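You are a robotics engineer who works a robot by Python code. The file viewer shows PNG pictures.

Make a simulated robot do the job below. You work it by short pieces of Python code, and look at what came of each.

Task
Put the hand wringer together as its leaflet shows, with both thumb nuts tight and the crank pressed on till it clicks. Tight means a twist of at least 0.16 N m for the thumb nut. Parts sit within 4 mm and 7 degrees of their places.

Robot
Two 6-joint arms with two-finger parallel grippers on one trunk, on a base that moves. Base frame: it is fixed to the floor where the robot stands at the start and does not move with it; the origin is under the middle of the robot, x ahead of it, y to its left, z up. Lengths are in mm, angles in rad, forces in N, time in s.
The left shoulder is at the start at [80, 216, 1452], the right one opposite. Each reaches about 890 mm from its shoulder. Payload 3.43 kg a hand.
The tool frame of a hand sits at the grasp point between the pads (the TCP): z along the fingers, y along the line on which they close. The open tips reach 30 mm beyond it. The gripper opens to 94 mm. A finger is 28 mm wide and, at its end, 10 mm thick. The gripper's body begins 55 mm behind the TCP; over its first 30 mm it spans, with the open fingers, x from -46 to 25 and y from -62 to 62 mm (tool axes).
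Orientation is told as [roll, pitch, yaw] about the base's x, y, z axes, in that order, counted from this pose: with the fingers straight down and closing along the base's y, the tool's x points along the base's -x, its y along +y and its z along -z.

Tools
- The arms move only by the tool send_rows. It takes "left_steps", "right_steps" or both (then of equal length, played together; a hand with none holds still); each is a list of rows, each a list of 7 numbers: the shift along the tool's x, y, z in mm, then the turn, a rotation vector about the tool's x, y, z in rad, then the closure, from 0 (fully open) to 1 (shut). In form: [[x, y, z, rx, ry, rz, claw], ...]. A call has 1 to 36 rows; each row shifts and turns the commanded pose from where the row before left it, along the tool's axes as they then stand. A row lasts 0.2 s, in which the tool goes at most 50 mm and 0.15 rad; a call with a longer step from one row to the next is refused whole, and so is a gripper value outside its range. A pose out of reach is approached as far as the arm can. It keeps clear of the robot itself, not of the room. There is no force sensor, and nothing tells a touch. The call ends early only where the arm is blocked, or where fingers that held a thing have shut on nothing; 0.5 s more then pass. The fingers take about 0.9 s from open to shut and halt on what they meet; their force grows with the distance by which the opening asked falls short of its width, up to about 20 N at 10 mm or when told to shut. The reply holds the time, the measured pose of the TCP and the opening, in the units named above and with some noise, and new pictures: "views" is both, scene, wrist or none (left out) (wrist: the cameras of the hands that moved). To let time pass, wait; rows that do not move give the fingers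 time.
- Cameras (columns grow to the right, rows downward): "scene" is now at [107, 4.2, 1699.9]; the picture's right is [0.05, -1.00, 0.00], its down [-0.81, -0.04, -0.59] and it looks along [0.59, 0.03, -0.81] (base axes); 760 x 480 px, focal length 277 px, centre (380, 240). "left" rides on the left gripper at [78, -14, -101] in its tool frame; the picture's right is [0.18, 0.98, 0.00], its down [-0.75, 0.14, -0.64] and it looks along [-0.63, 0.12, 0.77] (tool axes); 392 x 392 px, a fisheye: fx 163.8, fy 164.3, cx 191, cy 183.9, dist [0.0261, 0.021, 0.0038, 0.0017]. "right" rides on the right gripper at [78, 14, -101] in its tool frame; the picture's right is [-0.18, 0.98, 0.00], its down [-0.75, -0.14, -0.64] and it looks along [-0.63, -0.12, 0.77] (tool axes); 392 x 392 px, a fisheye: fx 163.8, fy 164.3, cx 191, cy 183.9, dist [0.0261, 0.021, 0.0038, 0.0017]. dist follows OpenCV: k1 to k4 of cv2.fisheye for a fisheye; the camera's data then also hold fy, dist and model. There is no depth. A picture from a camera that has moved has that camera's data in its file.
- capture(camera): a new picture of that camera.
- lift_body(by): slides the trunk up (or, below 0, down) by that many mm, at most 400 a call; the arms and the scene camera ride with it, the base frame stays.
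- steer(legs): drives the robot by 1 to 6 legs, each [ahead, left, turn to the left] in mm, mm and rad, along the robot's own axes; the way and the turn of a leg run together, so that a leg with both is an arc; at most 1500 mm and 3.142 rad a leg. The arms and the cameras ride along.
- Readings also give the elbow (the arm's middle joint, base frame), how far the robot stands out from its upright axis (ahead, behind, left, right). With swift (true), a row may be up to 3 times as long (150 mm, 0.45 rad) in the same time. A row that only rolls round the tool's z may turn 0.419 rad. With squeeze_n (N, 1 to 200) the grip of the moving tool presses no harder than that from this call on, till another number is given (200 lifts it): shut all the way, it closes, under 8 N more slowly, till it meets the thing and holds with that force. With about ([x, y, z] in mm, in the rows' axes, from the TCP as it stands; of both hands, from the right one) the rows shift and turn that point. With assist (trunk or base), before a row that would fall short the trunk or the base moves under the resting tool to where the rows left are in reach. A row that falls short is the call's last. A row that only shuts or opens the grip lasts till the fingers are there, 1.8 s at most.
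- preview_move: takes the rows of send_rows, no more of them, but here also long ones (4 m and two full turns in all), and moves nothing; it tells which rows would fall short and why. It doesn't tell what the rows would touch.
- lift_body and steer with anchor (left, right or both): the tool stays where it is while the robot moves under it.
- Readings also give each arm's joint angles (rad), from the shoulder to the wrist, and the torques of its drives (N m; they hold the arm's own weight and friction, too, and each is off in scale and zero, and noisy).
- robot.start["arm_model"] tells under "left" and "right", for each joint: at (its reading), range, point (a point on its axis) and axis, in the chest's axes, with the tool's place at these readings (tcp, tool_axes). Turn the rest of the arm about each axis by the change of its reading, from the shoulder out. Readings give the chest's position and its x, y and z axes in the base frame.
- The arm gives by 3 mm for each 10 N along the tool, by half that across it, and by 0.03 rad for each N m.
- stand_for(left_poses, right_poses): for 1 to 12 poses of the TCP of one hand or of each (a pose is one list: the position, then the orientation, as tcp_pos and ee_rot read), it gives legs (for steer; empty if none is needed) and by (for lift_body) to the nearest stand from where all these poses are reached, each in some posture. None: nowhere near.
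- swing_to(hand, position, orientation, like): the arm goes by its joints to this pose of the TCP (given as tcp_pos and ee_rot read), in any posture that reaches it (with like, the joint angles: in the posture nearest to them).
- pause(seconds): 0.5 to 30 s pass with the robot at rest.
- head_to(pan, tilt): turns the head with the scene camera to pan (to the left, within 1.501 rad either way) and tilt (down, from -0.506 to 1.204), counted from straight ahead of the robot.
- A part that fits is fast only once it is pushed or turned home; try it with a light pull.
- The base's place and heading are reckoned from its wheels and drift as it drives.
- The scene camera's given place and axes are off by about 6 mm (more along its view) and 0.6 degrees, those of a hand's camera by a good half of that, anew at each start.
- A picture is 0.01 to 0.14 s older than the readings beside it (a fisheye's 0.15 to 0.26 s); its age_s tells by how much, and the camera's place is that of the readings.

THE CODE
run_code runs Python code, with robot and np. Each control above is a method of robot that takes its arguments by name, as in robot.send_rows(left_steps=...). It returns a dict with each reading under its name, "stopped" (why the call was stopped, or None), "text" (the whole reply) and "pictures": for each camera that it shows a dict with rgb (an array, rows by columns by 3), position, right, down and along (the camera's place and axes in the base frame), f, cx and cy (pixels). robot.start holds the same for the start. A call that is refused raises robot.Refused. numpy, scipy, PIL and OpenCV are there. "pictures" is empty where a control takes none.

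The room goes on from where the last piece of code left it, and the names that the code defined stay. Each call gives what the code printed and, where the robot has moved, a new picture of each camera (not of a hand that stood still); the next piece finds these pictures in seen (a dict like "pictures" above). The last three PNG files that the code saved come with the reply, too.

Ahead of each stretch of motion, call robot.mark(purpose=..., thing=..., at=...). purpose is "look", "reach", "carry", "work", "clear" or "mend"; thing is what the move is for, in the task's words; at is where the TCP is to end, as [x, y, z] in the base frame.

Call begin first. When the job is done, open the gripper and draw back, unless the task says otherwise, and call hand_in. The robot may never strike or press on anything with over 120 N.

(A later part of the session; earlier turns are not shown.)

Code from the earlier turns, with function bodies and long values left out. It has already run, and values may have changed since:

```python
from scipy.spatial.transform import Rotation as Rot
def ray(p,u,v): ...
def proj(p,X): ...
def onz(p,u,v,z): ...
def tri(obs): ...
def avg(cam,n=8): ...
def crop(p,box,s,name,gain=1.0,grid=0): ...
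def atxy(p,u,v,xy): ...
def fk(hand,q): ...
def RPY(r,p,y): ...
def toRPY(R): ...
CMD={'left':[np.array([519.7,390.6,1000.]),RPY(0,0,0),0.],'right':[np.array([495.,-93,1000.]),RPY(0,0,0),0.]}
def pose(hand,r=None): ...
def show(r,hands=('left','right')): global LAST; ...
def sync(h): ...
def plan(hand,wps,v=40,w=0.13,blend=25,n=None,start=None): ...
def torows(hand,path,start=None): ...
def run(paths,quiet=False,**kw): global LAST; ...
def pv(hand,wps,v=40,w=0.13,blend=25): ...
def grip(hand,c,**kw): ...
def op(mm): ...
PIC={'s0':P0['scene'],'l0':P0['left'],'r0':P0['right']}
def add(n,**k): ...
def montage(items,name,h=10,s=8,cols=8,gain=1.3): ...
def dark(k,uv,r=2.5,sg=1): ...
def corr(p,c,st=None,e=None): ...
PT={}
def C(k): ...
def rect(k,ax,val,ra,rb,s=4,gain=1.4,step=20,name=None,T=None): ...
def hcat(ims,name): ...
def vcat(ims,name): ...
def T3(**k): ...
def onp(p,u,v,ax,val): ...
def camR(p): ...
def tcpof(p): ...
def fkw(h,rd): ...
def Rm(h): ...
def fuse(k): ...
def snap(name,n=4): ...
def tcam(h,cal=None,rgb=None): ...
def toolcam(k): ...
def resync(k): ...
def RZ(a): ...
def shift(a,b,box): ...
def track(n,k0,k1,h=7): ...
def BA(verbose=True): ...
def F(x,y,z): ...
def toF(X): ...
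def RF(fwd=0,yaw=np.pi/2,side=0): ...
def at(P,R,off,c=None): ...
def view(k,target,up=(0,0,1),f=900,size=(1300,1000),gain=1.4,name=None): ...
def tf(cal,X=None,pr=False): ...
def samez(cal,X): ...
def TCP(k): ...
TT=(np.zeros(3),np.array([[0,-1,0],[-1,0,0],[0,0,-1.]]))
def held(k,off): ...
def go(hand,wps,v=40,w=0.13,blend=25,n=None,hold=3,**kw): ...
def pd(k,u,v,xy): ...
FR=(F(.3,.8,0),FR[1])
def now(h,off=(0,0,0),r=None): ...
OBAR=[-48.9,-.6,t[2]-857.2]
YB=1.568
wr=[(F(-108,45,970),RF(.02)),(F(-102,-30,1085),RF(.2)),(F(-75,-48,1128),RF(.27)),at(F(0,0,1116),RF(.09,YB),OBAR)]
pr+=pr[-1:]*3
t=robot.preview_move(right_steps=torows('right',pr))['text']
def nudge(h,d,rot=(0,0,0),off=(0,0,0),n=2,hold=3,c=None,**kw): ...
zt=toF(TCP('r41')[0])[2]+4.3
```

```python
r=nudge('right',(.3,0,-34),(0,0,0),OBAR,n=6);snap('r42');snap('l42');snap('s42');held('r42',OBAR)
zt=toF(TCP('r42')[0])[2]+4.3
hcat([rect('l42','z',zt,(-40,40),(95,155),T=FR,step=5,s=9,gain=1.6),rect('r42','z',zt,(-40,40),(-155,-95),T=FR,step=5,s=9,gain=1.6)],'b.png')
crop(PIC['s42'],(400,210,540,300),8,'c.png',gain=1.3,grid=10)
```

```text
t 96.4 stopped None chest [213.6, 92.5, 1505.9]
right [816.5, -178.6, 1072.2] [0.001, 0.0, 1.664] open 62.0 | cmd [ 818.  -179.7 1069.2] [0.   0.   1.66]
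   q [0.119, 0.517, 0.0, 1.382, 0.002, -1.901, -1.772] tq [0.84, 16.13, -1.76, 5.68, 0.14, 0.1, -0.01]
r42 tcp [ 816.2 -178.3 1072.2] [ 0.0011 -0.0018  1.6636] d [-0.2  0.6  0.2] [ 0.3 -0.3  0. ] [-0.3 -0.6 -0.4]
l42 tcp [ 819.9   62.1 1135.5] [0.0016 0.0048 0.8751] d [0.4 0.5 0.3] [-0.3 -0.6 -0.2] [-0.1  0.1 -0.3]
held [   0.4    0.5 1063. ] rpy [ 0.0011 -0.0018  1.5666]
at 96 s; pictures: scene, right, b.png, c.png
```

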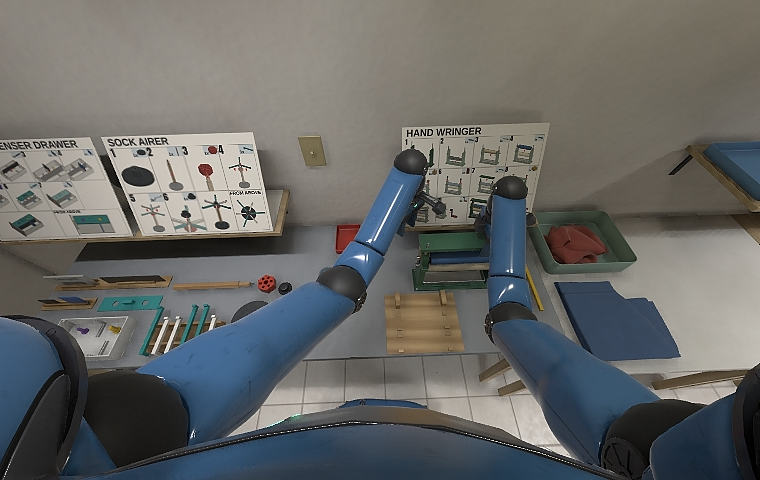

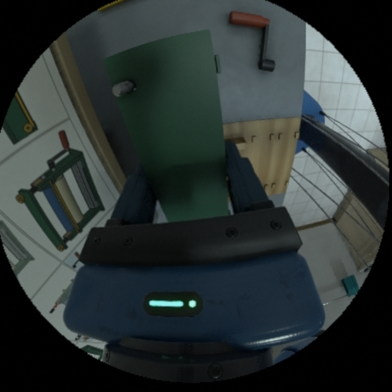

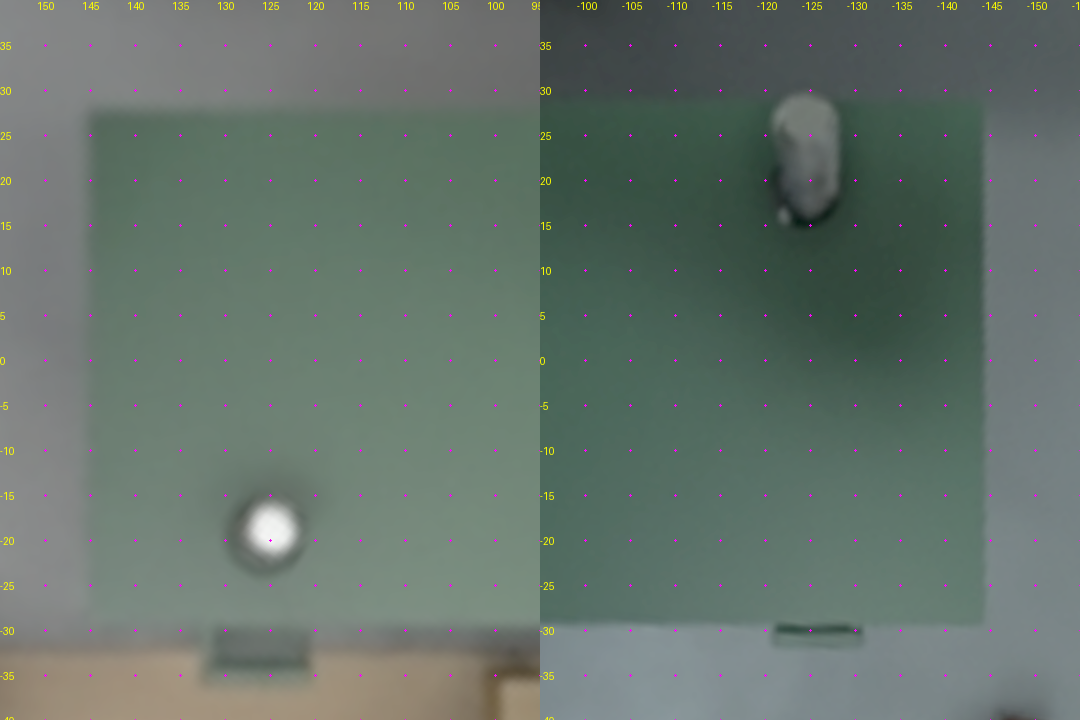

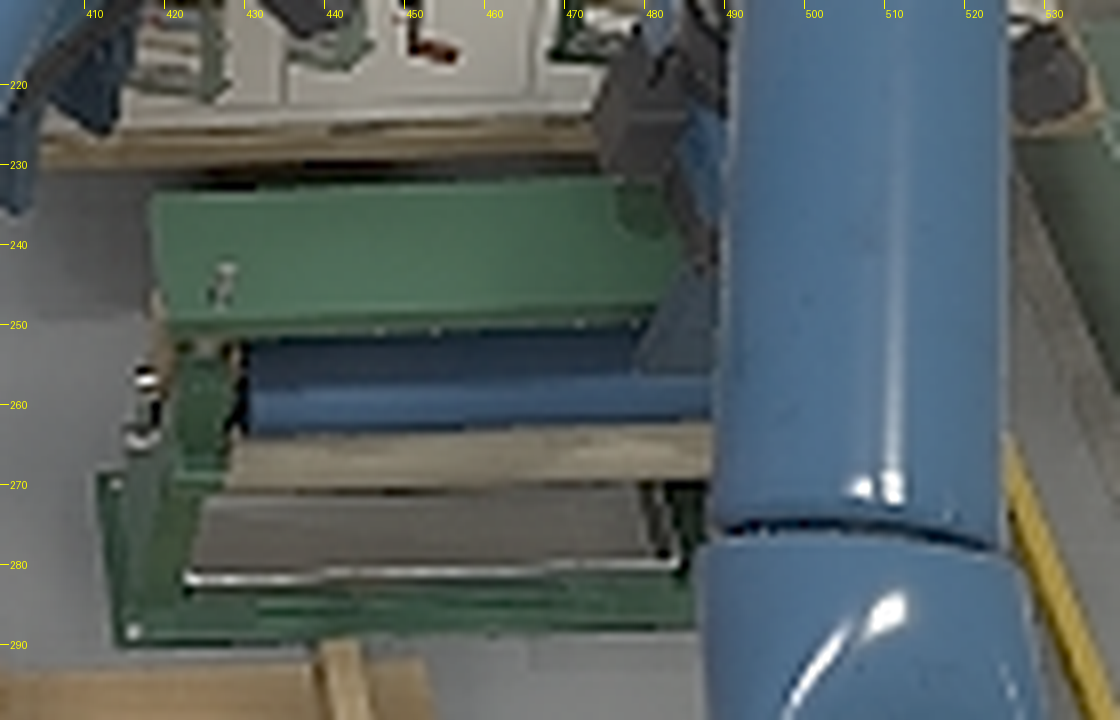

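```python
robot.mark(purpose='clear',thing='top bar',at=[float(x) for x in F(-140,-60,1095)])
r=grip('right',op(78));snap('r43');snap('l43')
hcat([rect('l26','z',837,(584,624),(332,372),step=5,s=14,gain=1.2),rect('r5','z',837,(815,875),(270,320),step=5,s=9.3,gain=1.4)],'a.png')
for k in ['r24','r25']: print([toF(onz(C(k),*uv,830)).round() for uv in ([(99,62),(136,163)] if k=='r24' else [(90,66),(133,174)])])
hcat([crop(PIC['r25'],(115,150,150,185),12,None,1.4,5),crop(PIC['r25'],(75,55,110,90),12,None,1.4,5),crop(PIC['r27'],(65,200,100,235),12,None,1.4,5),crop(PIC['r29'],(58,210,93,245),12,None,1.4,5)],'b.png')
hcat([rect('l43','z',1076,(-40,40),(95,155),T=FR,step=5,s=9,gain=1.6),rect('r43','z',1076,(-40,40),(-155,-95),T=FR,step=5,s=9,gain=1.6)],'c.png')
```

```text
t 97.2 stopped None chest [214.2, 92.9, 1506.2]
right [817.2, -179.1, 1069.3] [0.001, 0.0, 1.664] open 78.1 | cmd [ 818.  -179.7 1069.2] [0.   0.   1.66]
   q [0.119, 0.515, 0.0, 1.379, 0.002, -1.894, -1.772] tq [0.95, 17.89, -1.83, 7.28, -0.01, 0.1, 0.0]
r43 tcp [ 816.9 -179.  1068.5] [ 0.0007 -0.0015  1.6635] d [-0.  -0.2 -1.4] [ 0.3 -0.1  0.8] [-0.5  0.6  1.1]
l43 tcp [ 821.1   62.  1135.1] [0.0018 0.0058 0.8757] d [ 0.5 -0.   0.7] [-0.  -0.3 -0.7] [-0.9  0.8 -0. ]
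[array([-135., -286.,  830.]), array([ 121., -288.,  830.])]
[array([-135., -286.,  830.]), array([ 121., -288.,  830.])]
at 97 s; pictures: scene, right, a.png, b.png, c.png
```

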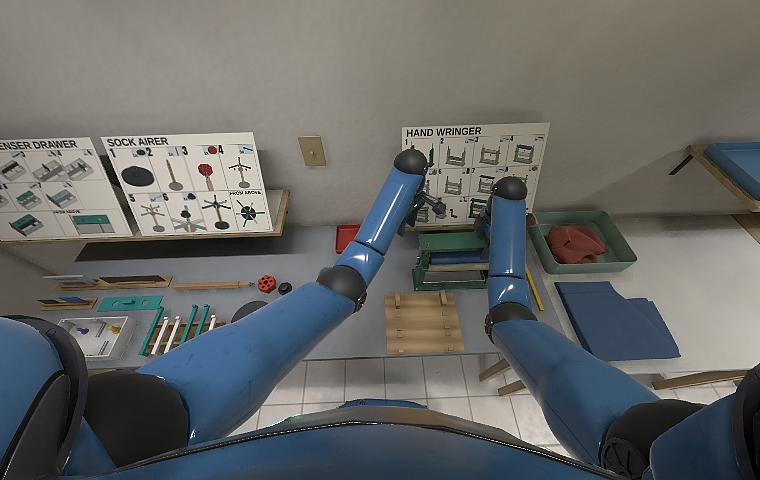

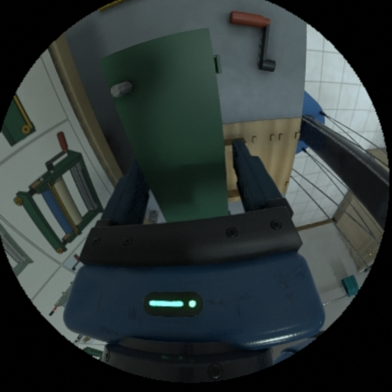

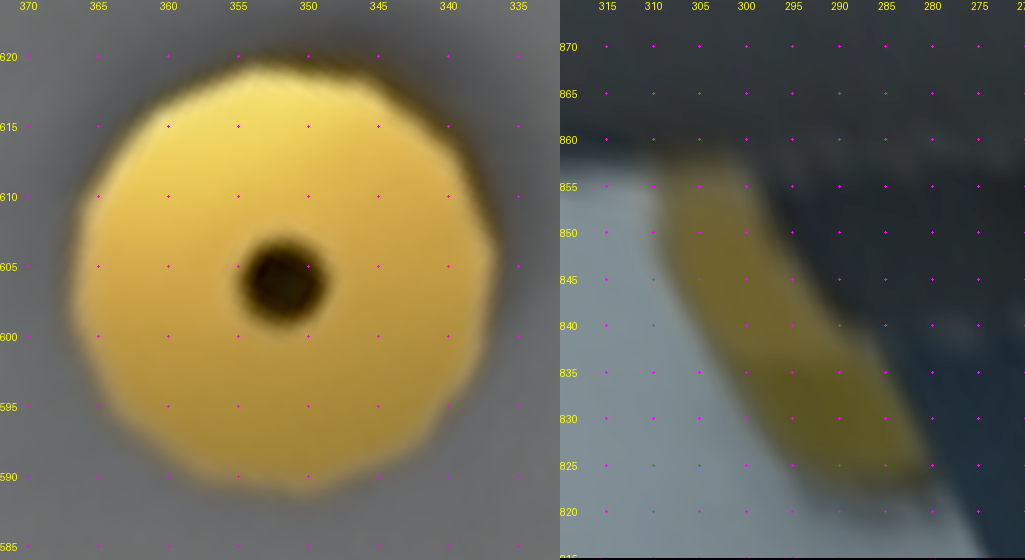

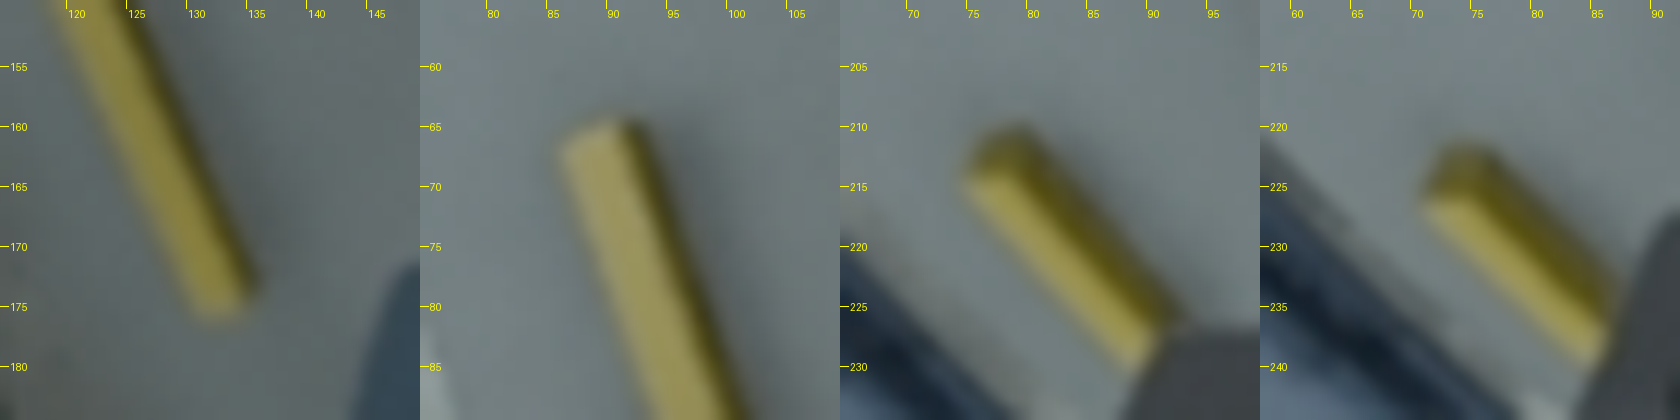

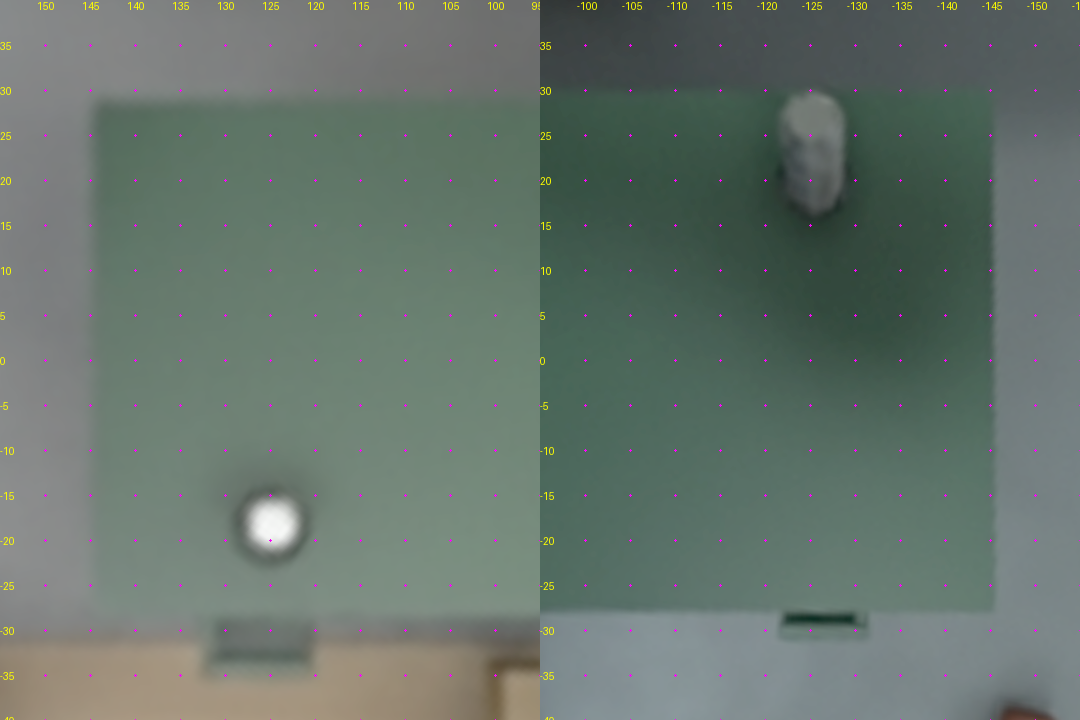

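```python
def both(pl,pr,hold=3,**kw):
    N=max(len(pl),len(pr))+hold;pl=pl+pl[-1:]*(N-len(pl));pr=pr+pr[-1:]*(N-len(pr))
    t=robot.preview_move(right_steps=torows('right',pr)[:36],left_steps=torows('left',pl)[:36])['text'];print(t)
    assert t.startswith('every')
    return run({'right':pr,'left':pl},**kw)
resync('r43');resync('l43')
N1=PT['nut1']*[1,1,0];RN=RPY(0,0,1.44)
pl=plan('left',[(F(-60,290,1075),RPY(0,0,1.05)),(N1+[8,-10,940],RN,op(44)),(N1+[0,0,888],)],blend=18)
pr=plan('right',[(F(0,-49,1116),RF(.05)),(F(-85,-52,1118),RF(.25,1.4)),(F(-135,-58,1050),RF(.15,.6),op(40)),(F(-150,-60,1000),RF(0,0),op(30))],blend=8)
robot.mark(purpose='reach',thing='thumb nut',at=[604,351.8,856])
r=both(pl,pr);snap('r44');snap('l44');snap('s44')
rect('l44','z',837,(574,634),(322,382),step=5,s=10,gain=1.4,name='a.png')
hcat([rect('r44','x',-10,(900,1110),(60,190),T=FR,step=10,s=5,gain=1.8),rect('r44','x',-29,(900,1110),(60,190),T=FR,step=10,s=5,gain=1.8)],'b.png')
```

```text
every row is in reach
t 101.1 stopped None chest [213.3, 93.0, 1505.7]
right [668.0, -204.3, 998.7] [0.0, 0.002, 0.097] open 30.8 | cmd [ 668.4 -204.3 1000. ] [0.    0.    0.097]
   q [0.227, 0.08, 0.0, 1.784, 0.0, -1.866, -0.312] tq [1.09, 10.7, -1.98, 7.23, 0.02, 0.16, -0.05]
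left [602.9, 350.9, 886.6] [0.001, -0.005, 1.439] open 43.9 | cmd [604.  351.8 888. ] [0.   0.   1.44]
   q [0.117, -0.108, 0.0, 1.641, -0.005, -1.531, 1.312] tq [-0.91, 5.82, -0.84, 5.79, 0.09, -0.14, -0.12]
r44 tcp [ 667.6 -203.9  998.9] [-0.0004  0.0021  0.096 ] d [0.2 0.2 0.1] [ 0.4 -0.4 -0.2] [-1.2  0.3  0.1]
l44 tcp [602.3 351.  887.1] [ 0.0002 -0.0056  1.4395] d [-0.6  0.5  0.2] [ 0.6 -0.1 -0.5] [-0.1 -0.7  0.6]
at 101 s; pictures: scene, right, left, a.png, b.png
```

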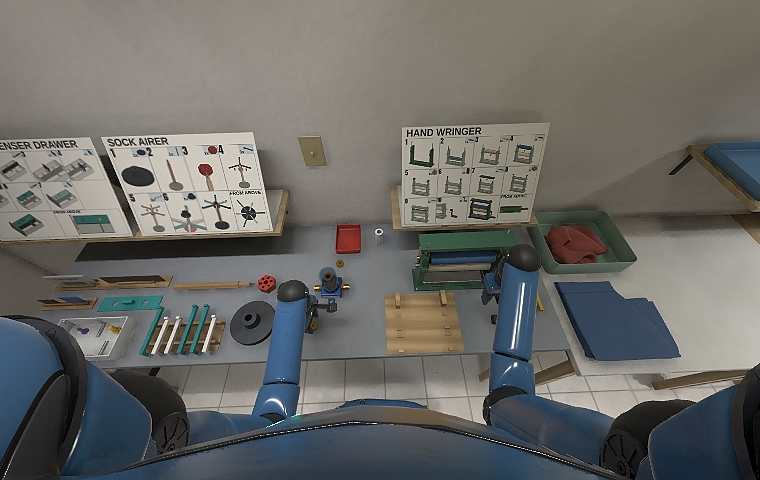

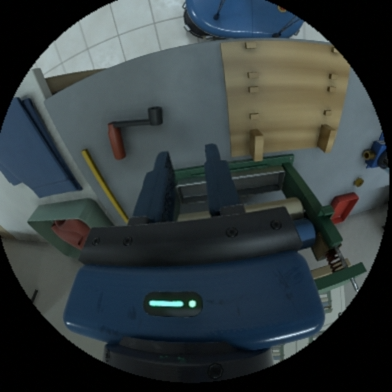

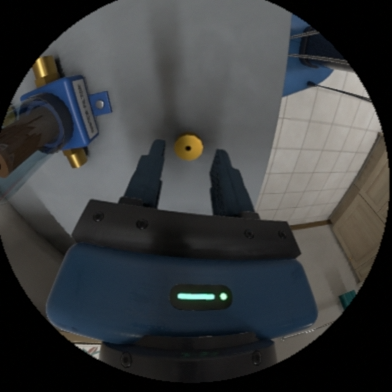

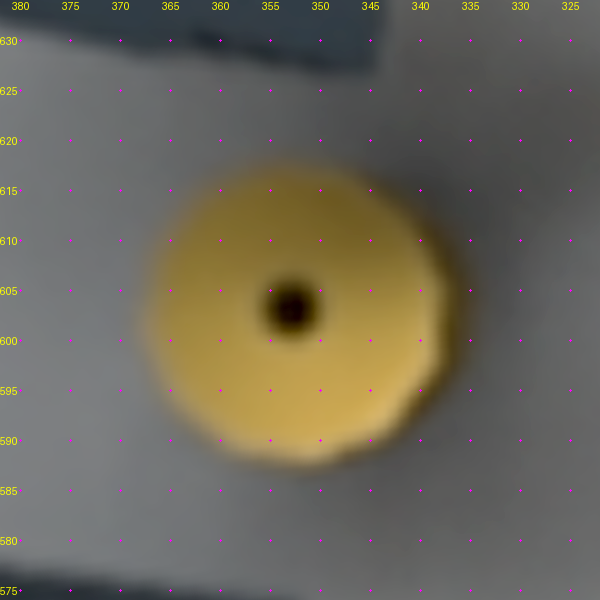

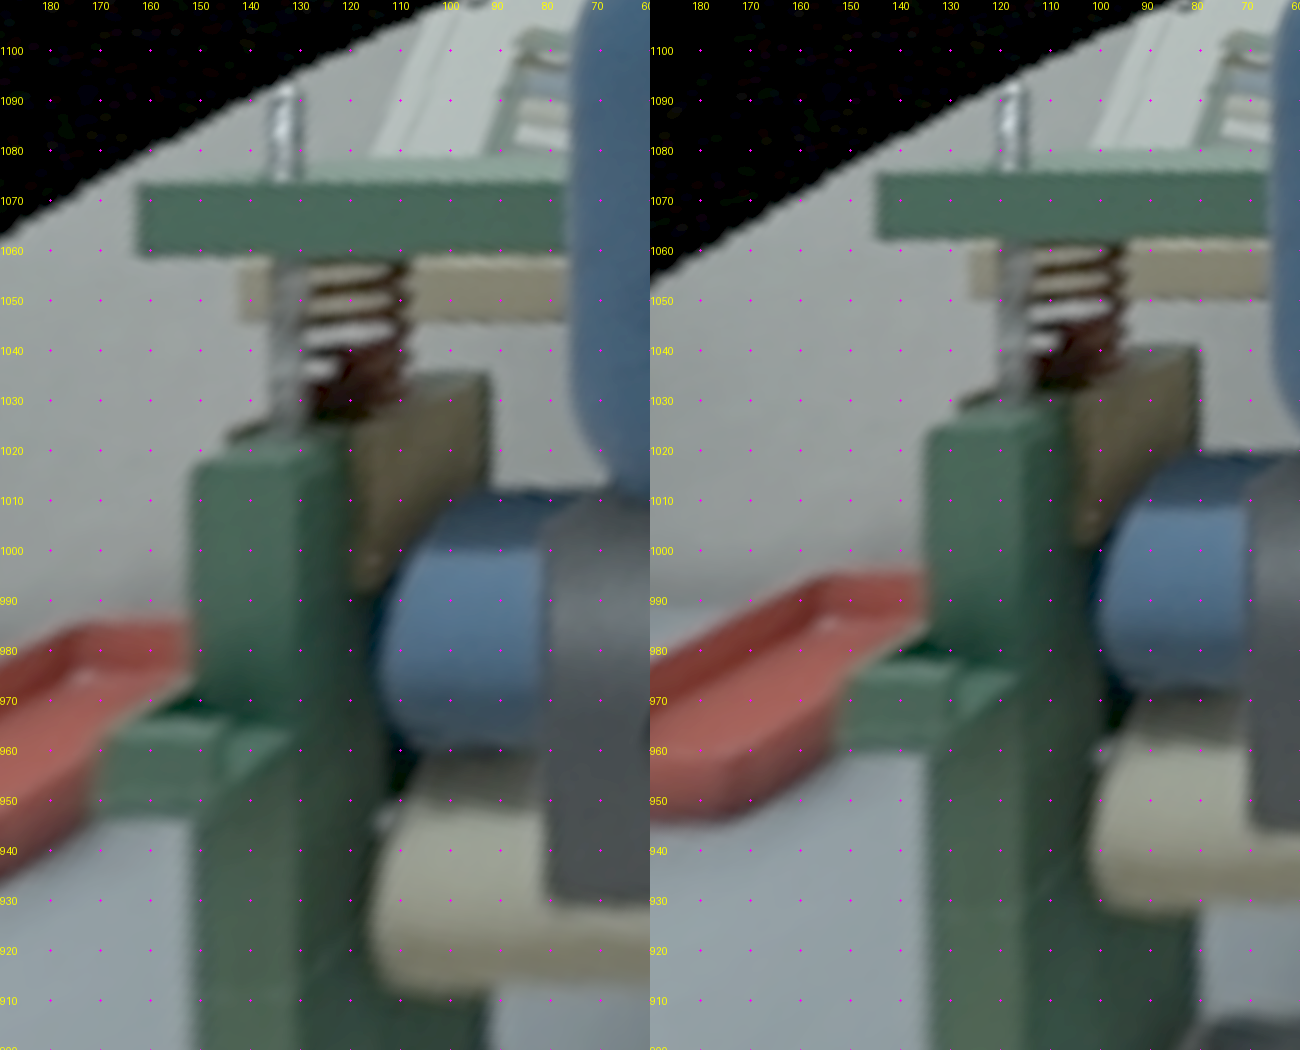

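```python
resync('l44')
r=go('left',[([603.5,352.3,856.5],RN)],v=16,hold=0)
r=grip('left',1);r=go('left',[(None,)],hold=1);snap('l45');resync('l45')
uv=dark('l45',proj(C('l45'),PT['nut1']),5);zt=TCP('l45')[0][2]-837.2
ON=onp(toolcam('l45'),*uv,2,zt);print(uv,ON)
rect(toolcam('l45'),'z',-zt,(-30,30),(-40,30),T=TT,step=5,s=10,gain=1.8,name='a.png');
```

```text
t 102.4 stopped None chest [213.3, 92.9, 1505.7]
left [604.4, 353.0, 857.1] [0.0, 0.004, 1.44] open 43.9 | cmd [603.5 352.3 856.5] [0.   0.   1.44]
   q [0.133, -0.084, 0.0, 1.518, 0.003, -1.433, 1.297] tq [-0.83, 6.02, -0.71, 5.36, 0.06, 0.0, -0.13]
t 103.3 stopped None chest [213.4, 92.9, 1505.7]
left [604.1, 353.0, 857.1] [0.0, 0.004, 1.44] open 28.7 | cmd [603.5 352.3 856.5] [0.   0.   1.44]
   q [0.133, -0.086, 0.0, 1.518, 0.003, -1.433, 1.297] tq [-0.71, 6.12, -0.72, 4.91, 0.1, -0.16, -0.12]
t 103.8 stopped None chest [213.3, 92.9, 1505.7]
left [604.1, 353.0, 857.1] [0.0, 0.004, 1.44] open 28.7 | cmd [603.5 352.3 856.5] [0.   0.   1.44]
   q [0.133, -0.086, 0.0, 1.518, 0.003, -1.433, 1.297] tq [-0.81, 6.25, -0.86, 4.94, 0.12, -0.03, -0.16]
l45 tcp [603.6 353.2 856.7] [-0.0006  0.003   1.4401] d [-0.  -0.1 -0.1] [ 0.5 -0.2  0.4] [-1.   0.5 -0.6]
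(188.2, 160.7) [ 2.  -0.5 19.5]
at 104 s; pictures: scene, left, a.png
```

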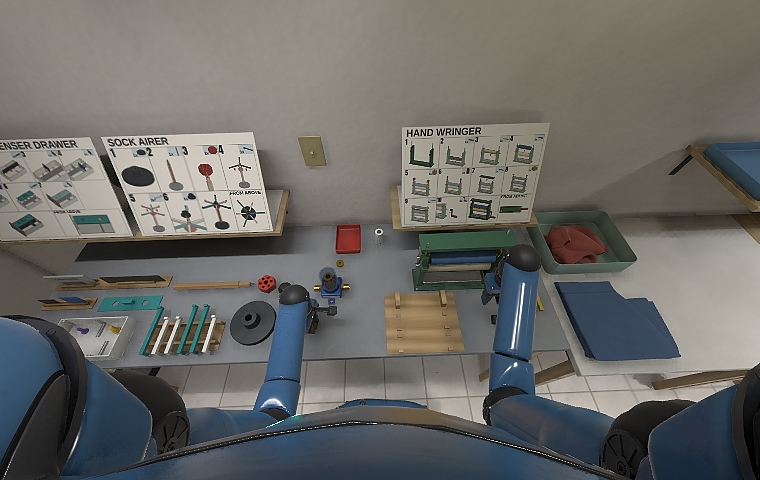

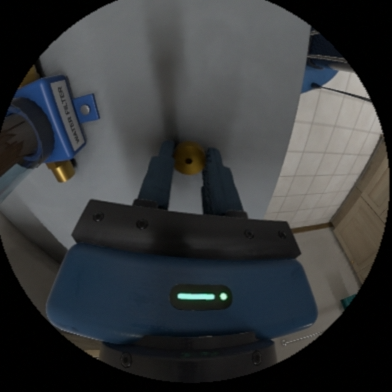

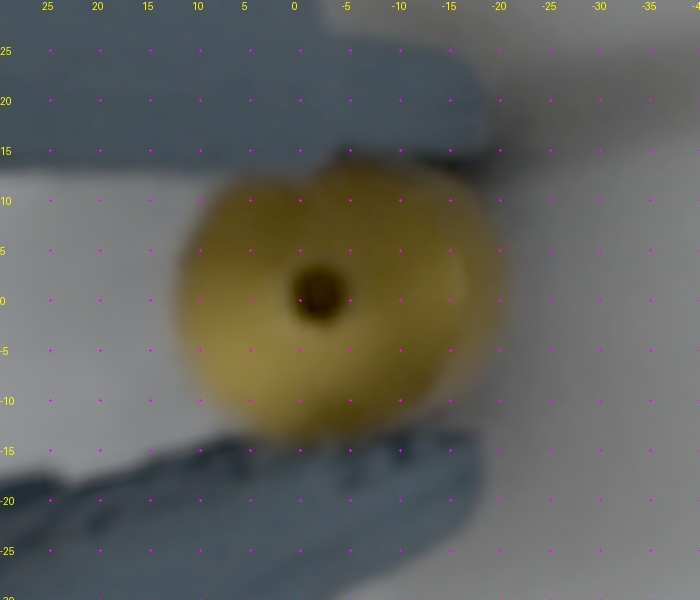

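```python
ON=[1.8,-.3,34.5];SL=F(-18.2,124.9,0);Y0=2.3
wl=[([605,350,905],),([655,200,1020],RPY(0,0,1.75)),([745,60,1105],RF(.05,2.0)),at(SL+[-3,25,1112],RPY(0,0,Y0),ON),at(SL+[0,0,1113],RPY(0,0,Y0),ON)]
pl=plan('left',wl,blend=15);pl+=pl[-1:]*3
print(np.array([toF(p+R[:,2]*34.5) for p,R,c in pl]).round(0)[8:])
t=robot.preview_move(left_steps=torows('left',pl))['text'];print(t)
```

```text
[[ -93.  283. 1020.]
 [ -76.  252. 1038.]
 [ -60.  222. 1056.]
 [ -44.  192. 1075.]
 [ -29.  166. 1099.]
 [ -20.  142. 1112.]
 [ -20.  126. 1113.]
 [ -20.  126. 1113.]
 [ -20.  126. 1113.]
 [ -20.  126. 1113.]]
every row is in reach
at 104 s; pictures: scene
```

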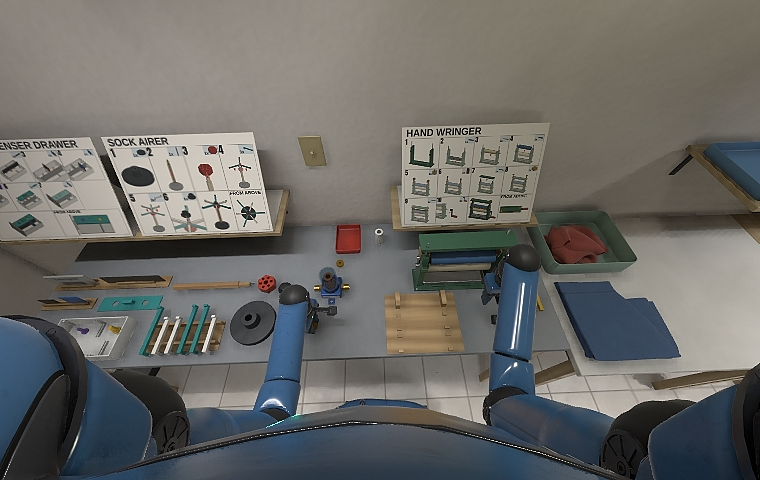

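```python
wl[2]=([755,68,1118],RF(.05,2.0))
pl=plan('left',wl,blend=15);pl+=pl[-1:]*3
assert robot.preview_move(left_steps=torows('left',pl))['text'].startswith('every')
robot.mark(purpose='carry',thing='thumb nut',at=[float(x) for x in SL+[0,0,1124]])
r=run({'left':pl});snap('l46');snap('r46');held('l46',ON)
hcat([rect('l46','z',1092,(-45,10),(100,150),T=FR,step=5,s=12,gain=1.8),crop(PIC['l46'],(155,110,225,190),8,None,1.8,10)],'a.png')
```

```text
t 107.5 stopped None chest [213.6, 93.1, 1505.7]
left [782.1, -7.6, 1149.2] [0.002, -0.001, 2.302] open 28.7 | cmd [ 780.3   -6.4 1147.5] [0.  0.  2.3]
   q [-0.583, 0.754, 0.0, 1.208, 0.0, -1.962, 2.875] tq [-0.93, 16.07, -0.8, 5.74, 0.06, -0.15, -0.13]
l46 tcp [ 781.3   -6.8 1149.1] [ 0.001  -0.0002  2.3024] d [-0.4  0.5  0.1] [ 0.8 -0.8  0.1] [-0.7  0.5 -0.3]
r46 tcp [ 667.8 -203.9  998.8] [-0.0004  0.0023  0.0962] d [0.1 0.3 0.1] [ 0.5 -0.4 -0.2] [-1.2  0.3  0.1]
held [ -17.2  124.3 1114.6] rpy [ 0.001  -0.0002  2.2054]
at 108 s; pictures: scene, left, a.png
```

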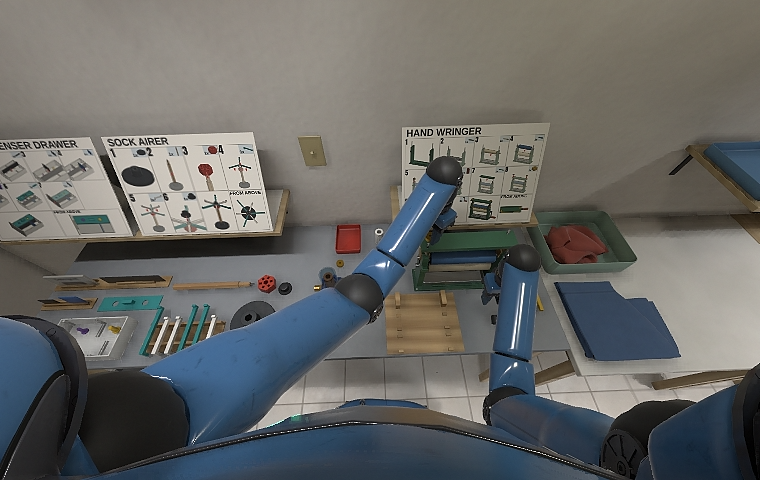

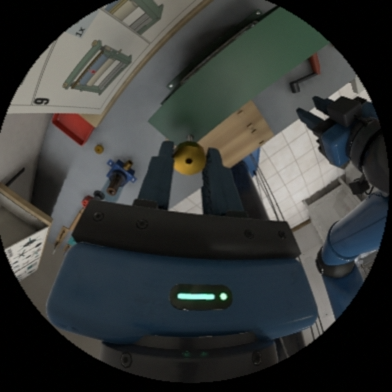

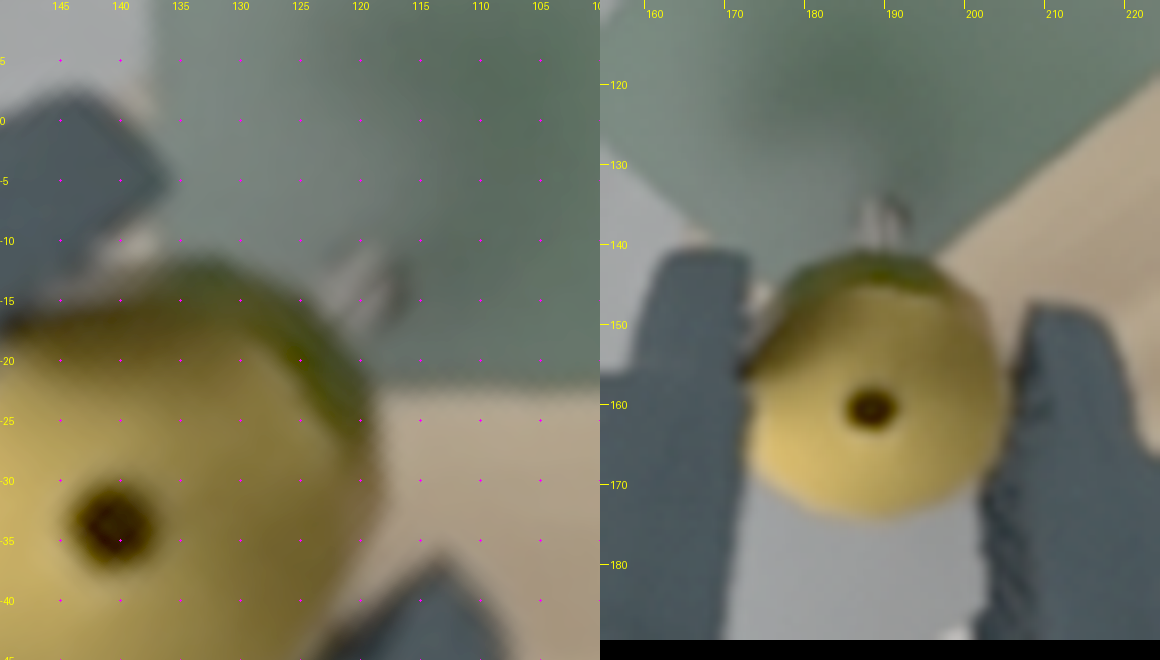

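```python
hcat([rect('l46','z',1075.5,(-40,40),(90,155),T=FR,step=5,s=11,gain=1.6),rect('l46','z',TCP('l46')[0][2]-19.5,(-40,40),(90,155),T=FR,step=5,s=11,gain=1.6)],'a.png')
view('l46',[1020,-10,1060],f=1500,gain=1.2,size=(1000,800),name='b.png');
```

```text
at 108 s; pictures: a.png, b.png
```

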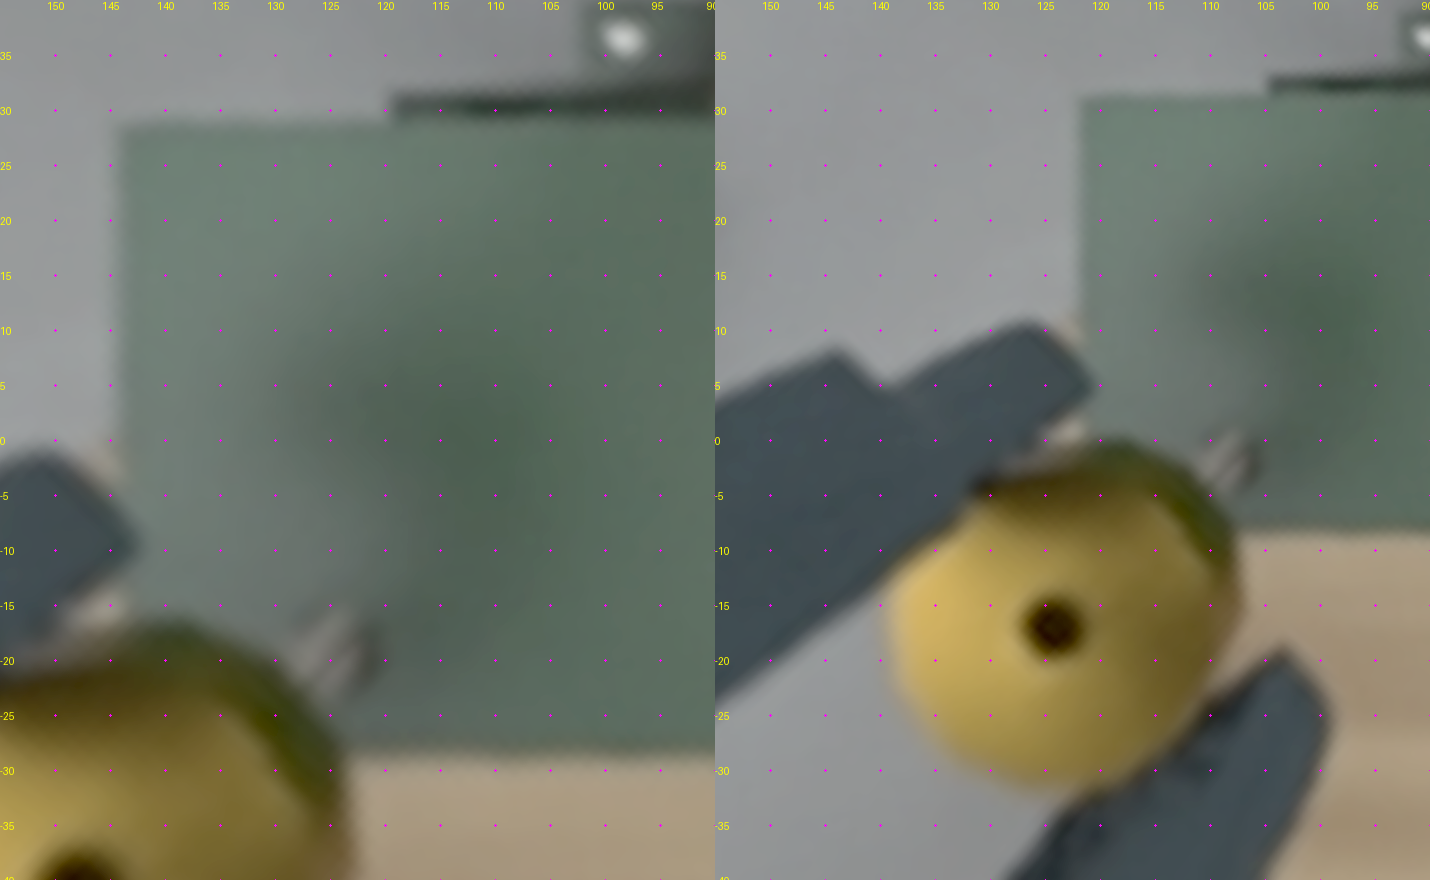

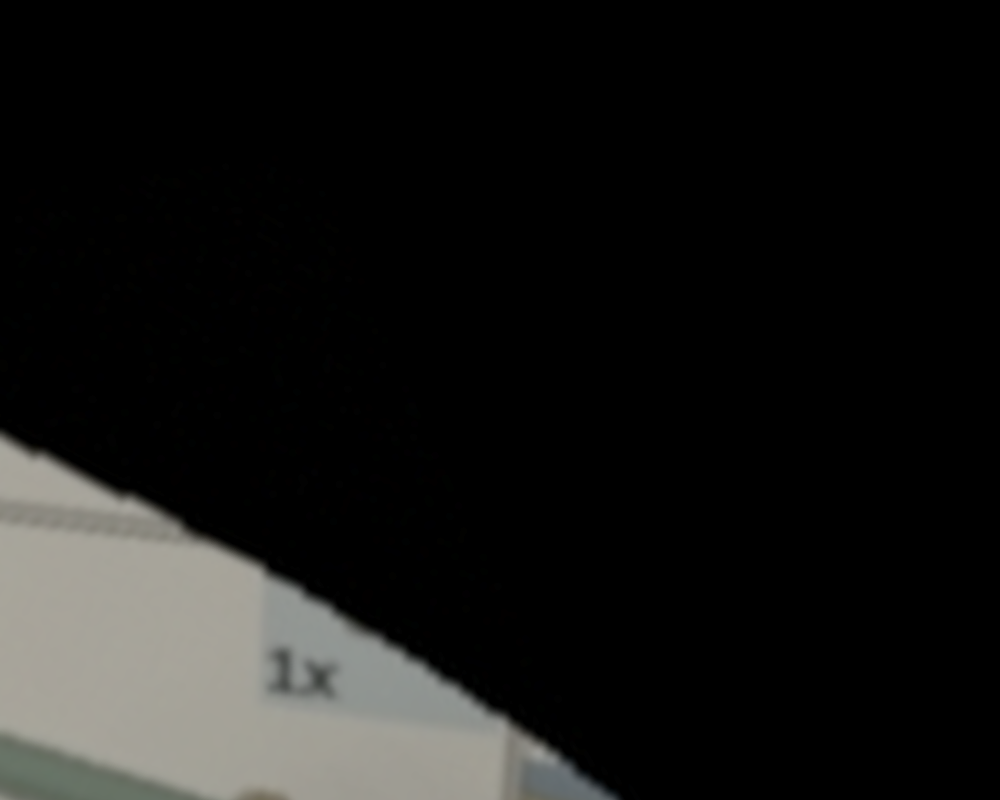

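```python
resync('l46');SL=F(-18.5,124.5,0)
r=go('left',[at(SL+[0,0,1094],RPY(0,0,Y0),ON)],v=9);snap('l47');snap('r47');held('l47',ON)
hcat([rect('l47','z',1075.5,(-40,40),(90,155),T=FR,step=5,s=9,gain=1.6),rect('l47','z',TCP('l47')[0][2]-19.5,(-40,40),(90,155),T=FR,step=5,s=9,gain=1.6)],'a.png')
o,d=ray(C('l46'),98,70);view('l46',o+d*100,f=1500,gain=1.2,size=(900,700),name='b.png')
rect('r47','x',-18.5,(1040,1115),(90,160),T=FR,step=5,s=9,gain=1.6,name='c.png');
```

```text
t 109.0 stopped None chest [213.5, 92.9, 1505.7]
left [781.1, -8.5, 1126.6] [0.002, -0.001, 2.302] open 28.7 | cmd [ 780.    -6.8 1128.5] [0.  0.  2.3]
   q [-0.585, 0.737, 0.0, 1.173, -0.002, -1.909, 2.876] tq [-1.09, 15.84, -0.78, 5.62, 0.04, -0.09, -0.12]
l47 tcp [ 780.9   -7.1 1127.9] [-0.0008 -0.0005  2.3019] d [0.1 1.5 1.2] [ 0.2 -1.4 -1.3] [-0.6 -0.2  0.2]
r47 tcp [ 667.8 -204.   998.8] [-0.0003  0.0022  0.0962] d [0.2 0.3 0.1] [ 0.4 -0.4 -0.2] [-1.2  0.3  0.1]
held [ -17.6  124.2 1093.4] rpy [-0.0008 -0.0005  2.2049]
at 109 s; pictures: scene, left, a.png, b.png, c.png
```

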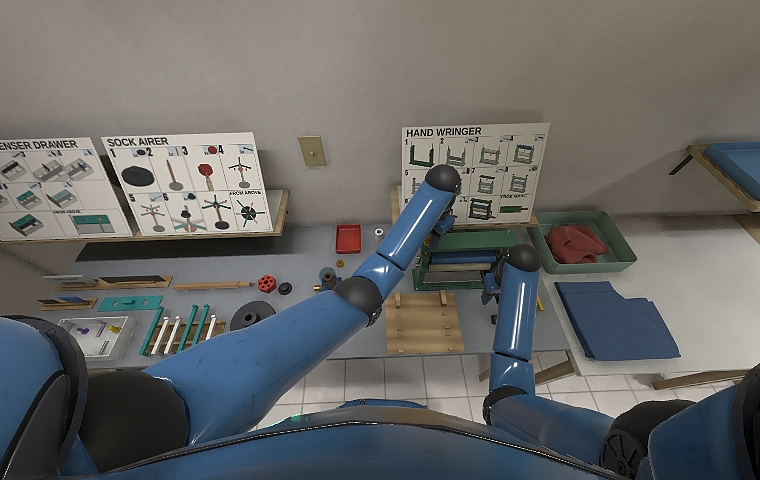

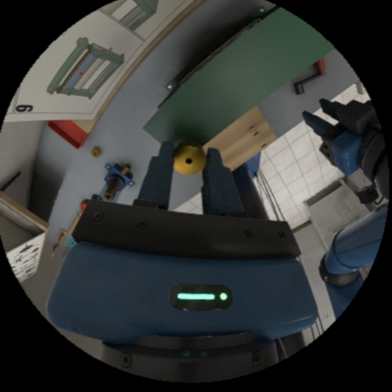

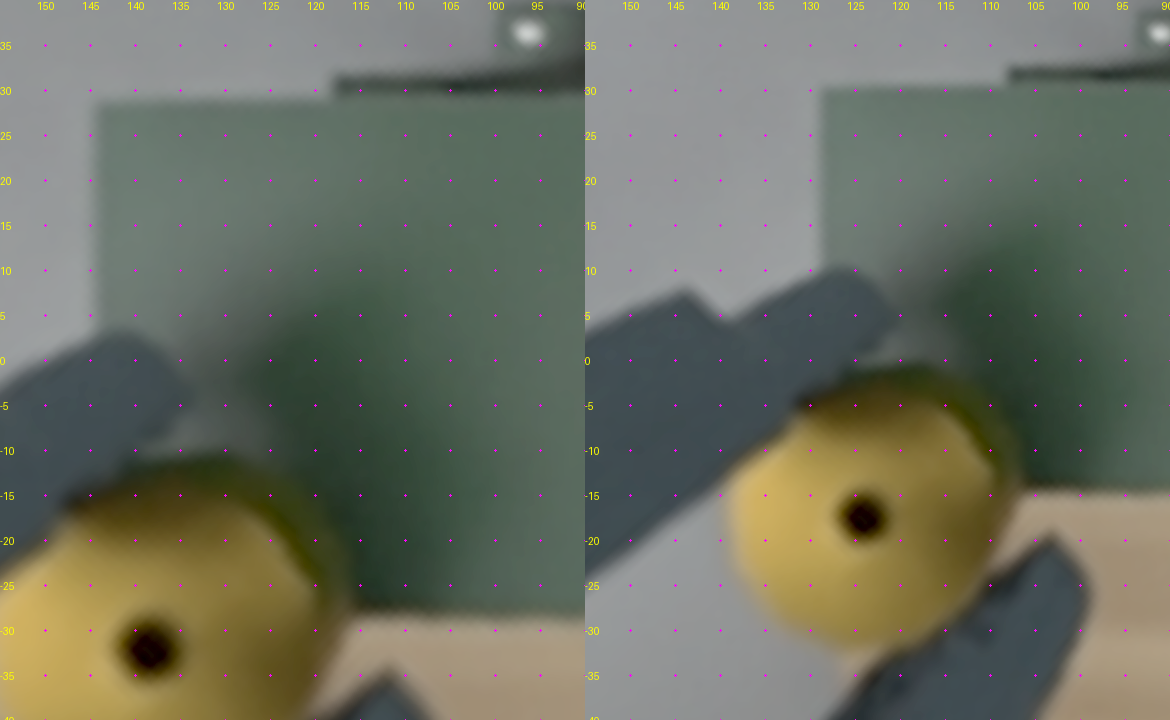

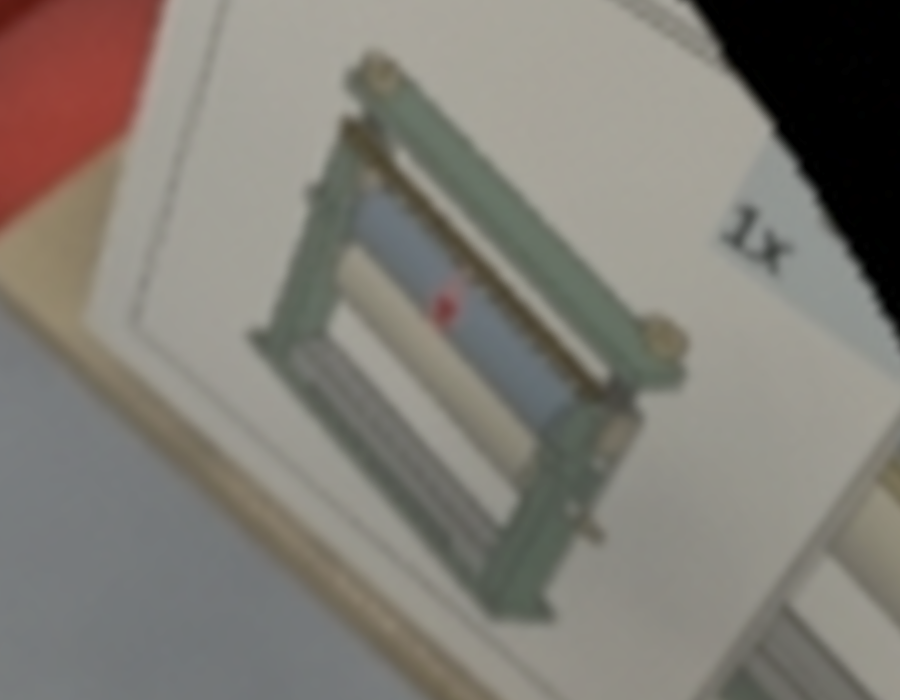

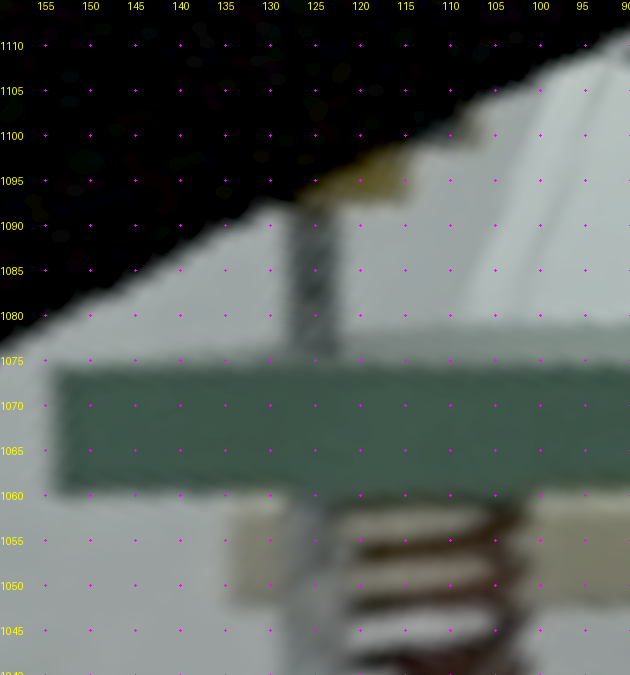

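```python
r=nudge('left',(-.6,0,-5),off=ON,n=3);snap('l48');snap('r48');held('l48',ON)
def side(k): return rect(k,'x',-18.5,(1055,1110),(95,150),T=FR,step=5,s=9,gain=1.6)
hcat([side('r47'),side('r48')],'a.png');print(dark('l48',(188.2,160.7),5))
```

```text
t 110.3 stopped None chest [213.7, 93.0, 1505.7]
left [780.2, -6.4, 1122.2] [0.0, -0.001, 2.302] open 28.7 | cmd [ 779.4   -6.9 1123.5] [0.  0.  2.3]
   q [-0.585, 0.73, 0.0, 1.171, -0.002, -1.899, 2.876] tq [-1.23, 16.03, -0.71, 5.9, 0.24, -0.2, -0.14]
l48 tcp [ 780.    -6.  1122.9] [-0.0011  0.0005  2.3015] d [-0.1  0.8  0.4] [ 0.2 -0.4 -0.7] [-0.2 -0.7  0.5]
r48 tcp [ 667.9 -203.9  998.8] [-0.0004  0.0023  0.0962] d [0.2 0.3 0.1] [ 0.4 -0.4 -0.2] [-1.2  0.3  0.1]
held [ -18.4  125.4 1088.4] rpy [-0.0011  0.0005  2.2045]
(188.49, 160.67)
at 110 s; pictures: scene, left, a.png
```

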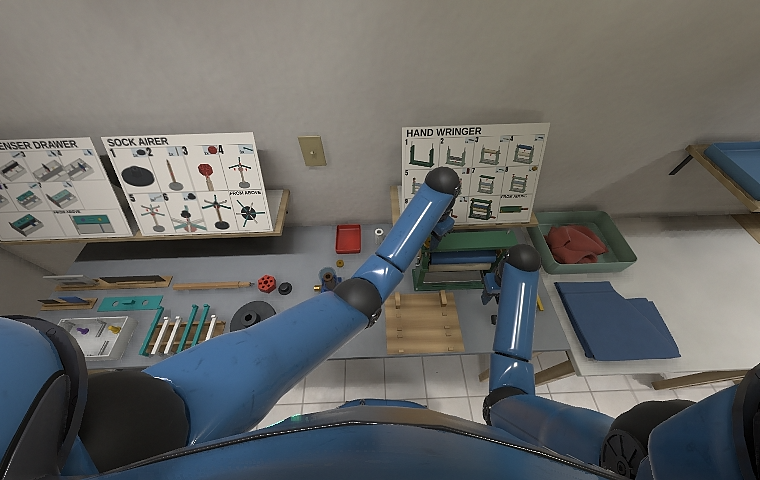

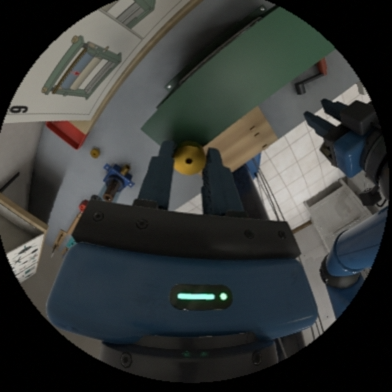

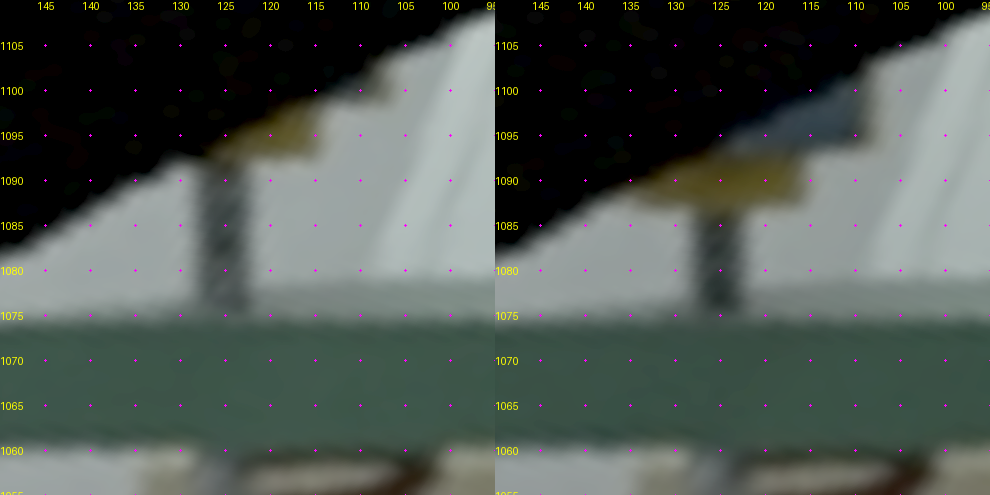

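```python
r=nudge('left',(0,0,-4),off=ON,n=2,hold=2);snap('l49');snap('r49');held('l49',ON)
hcat([side('r48'),side('r49')],'a.png');print(dark('l49',(188.2,160.7),5))
```

```text
t 111.2 stopped None chest [213.6, 92.8, 1505.7]
left [781.2, -8.2, 1119.2] [0.002, -0.001, 2.302] open 28.7 | cmd [ 779.4   -6.9 1119.5] [0.  0.  2.3]
   q [-0.585, 0.726, 0.0, 1.162, -0.002, -1.888, 2.876] tq [-0.94, 16.28, -0.7, 5.79, 0.1, -0.03, -0.07]
l49 tcp [ 780.1   -7.1 1119.2] [ 0.0001 -0.001   2.3022] d [-0.7  0.9  0.4] [ 1.1 -1.1  0. ] [-0.9  0.5 -0.9]
r49 tcp [ 667.8 -204.1  998.8] [-0.0003  0.0022  0.0962] d [0.2 0.3 0.1] [ 0.4 -0.4 -0.2] [-1.2  0.3  0.1]
held [ -18.4  124.3 1084.7] rpy [ 0.0001 -0.001   2.2052]
(188.56, 160.66)
at 111 s; pictures: scene, left, a.png
```

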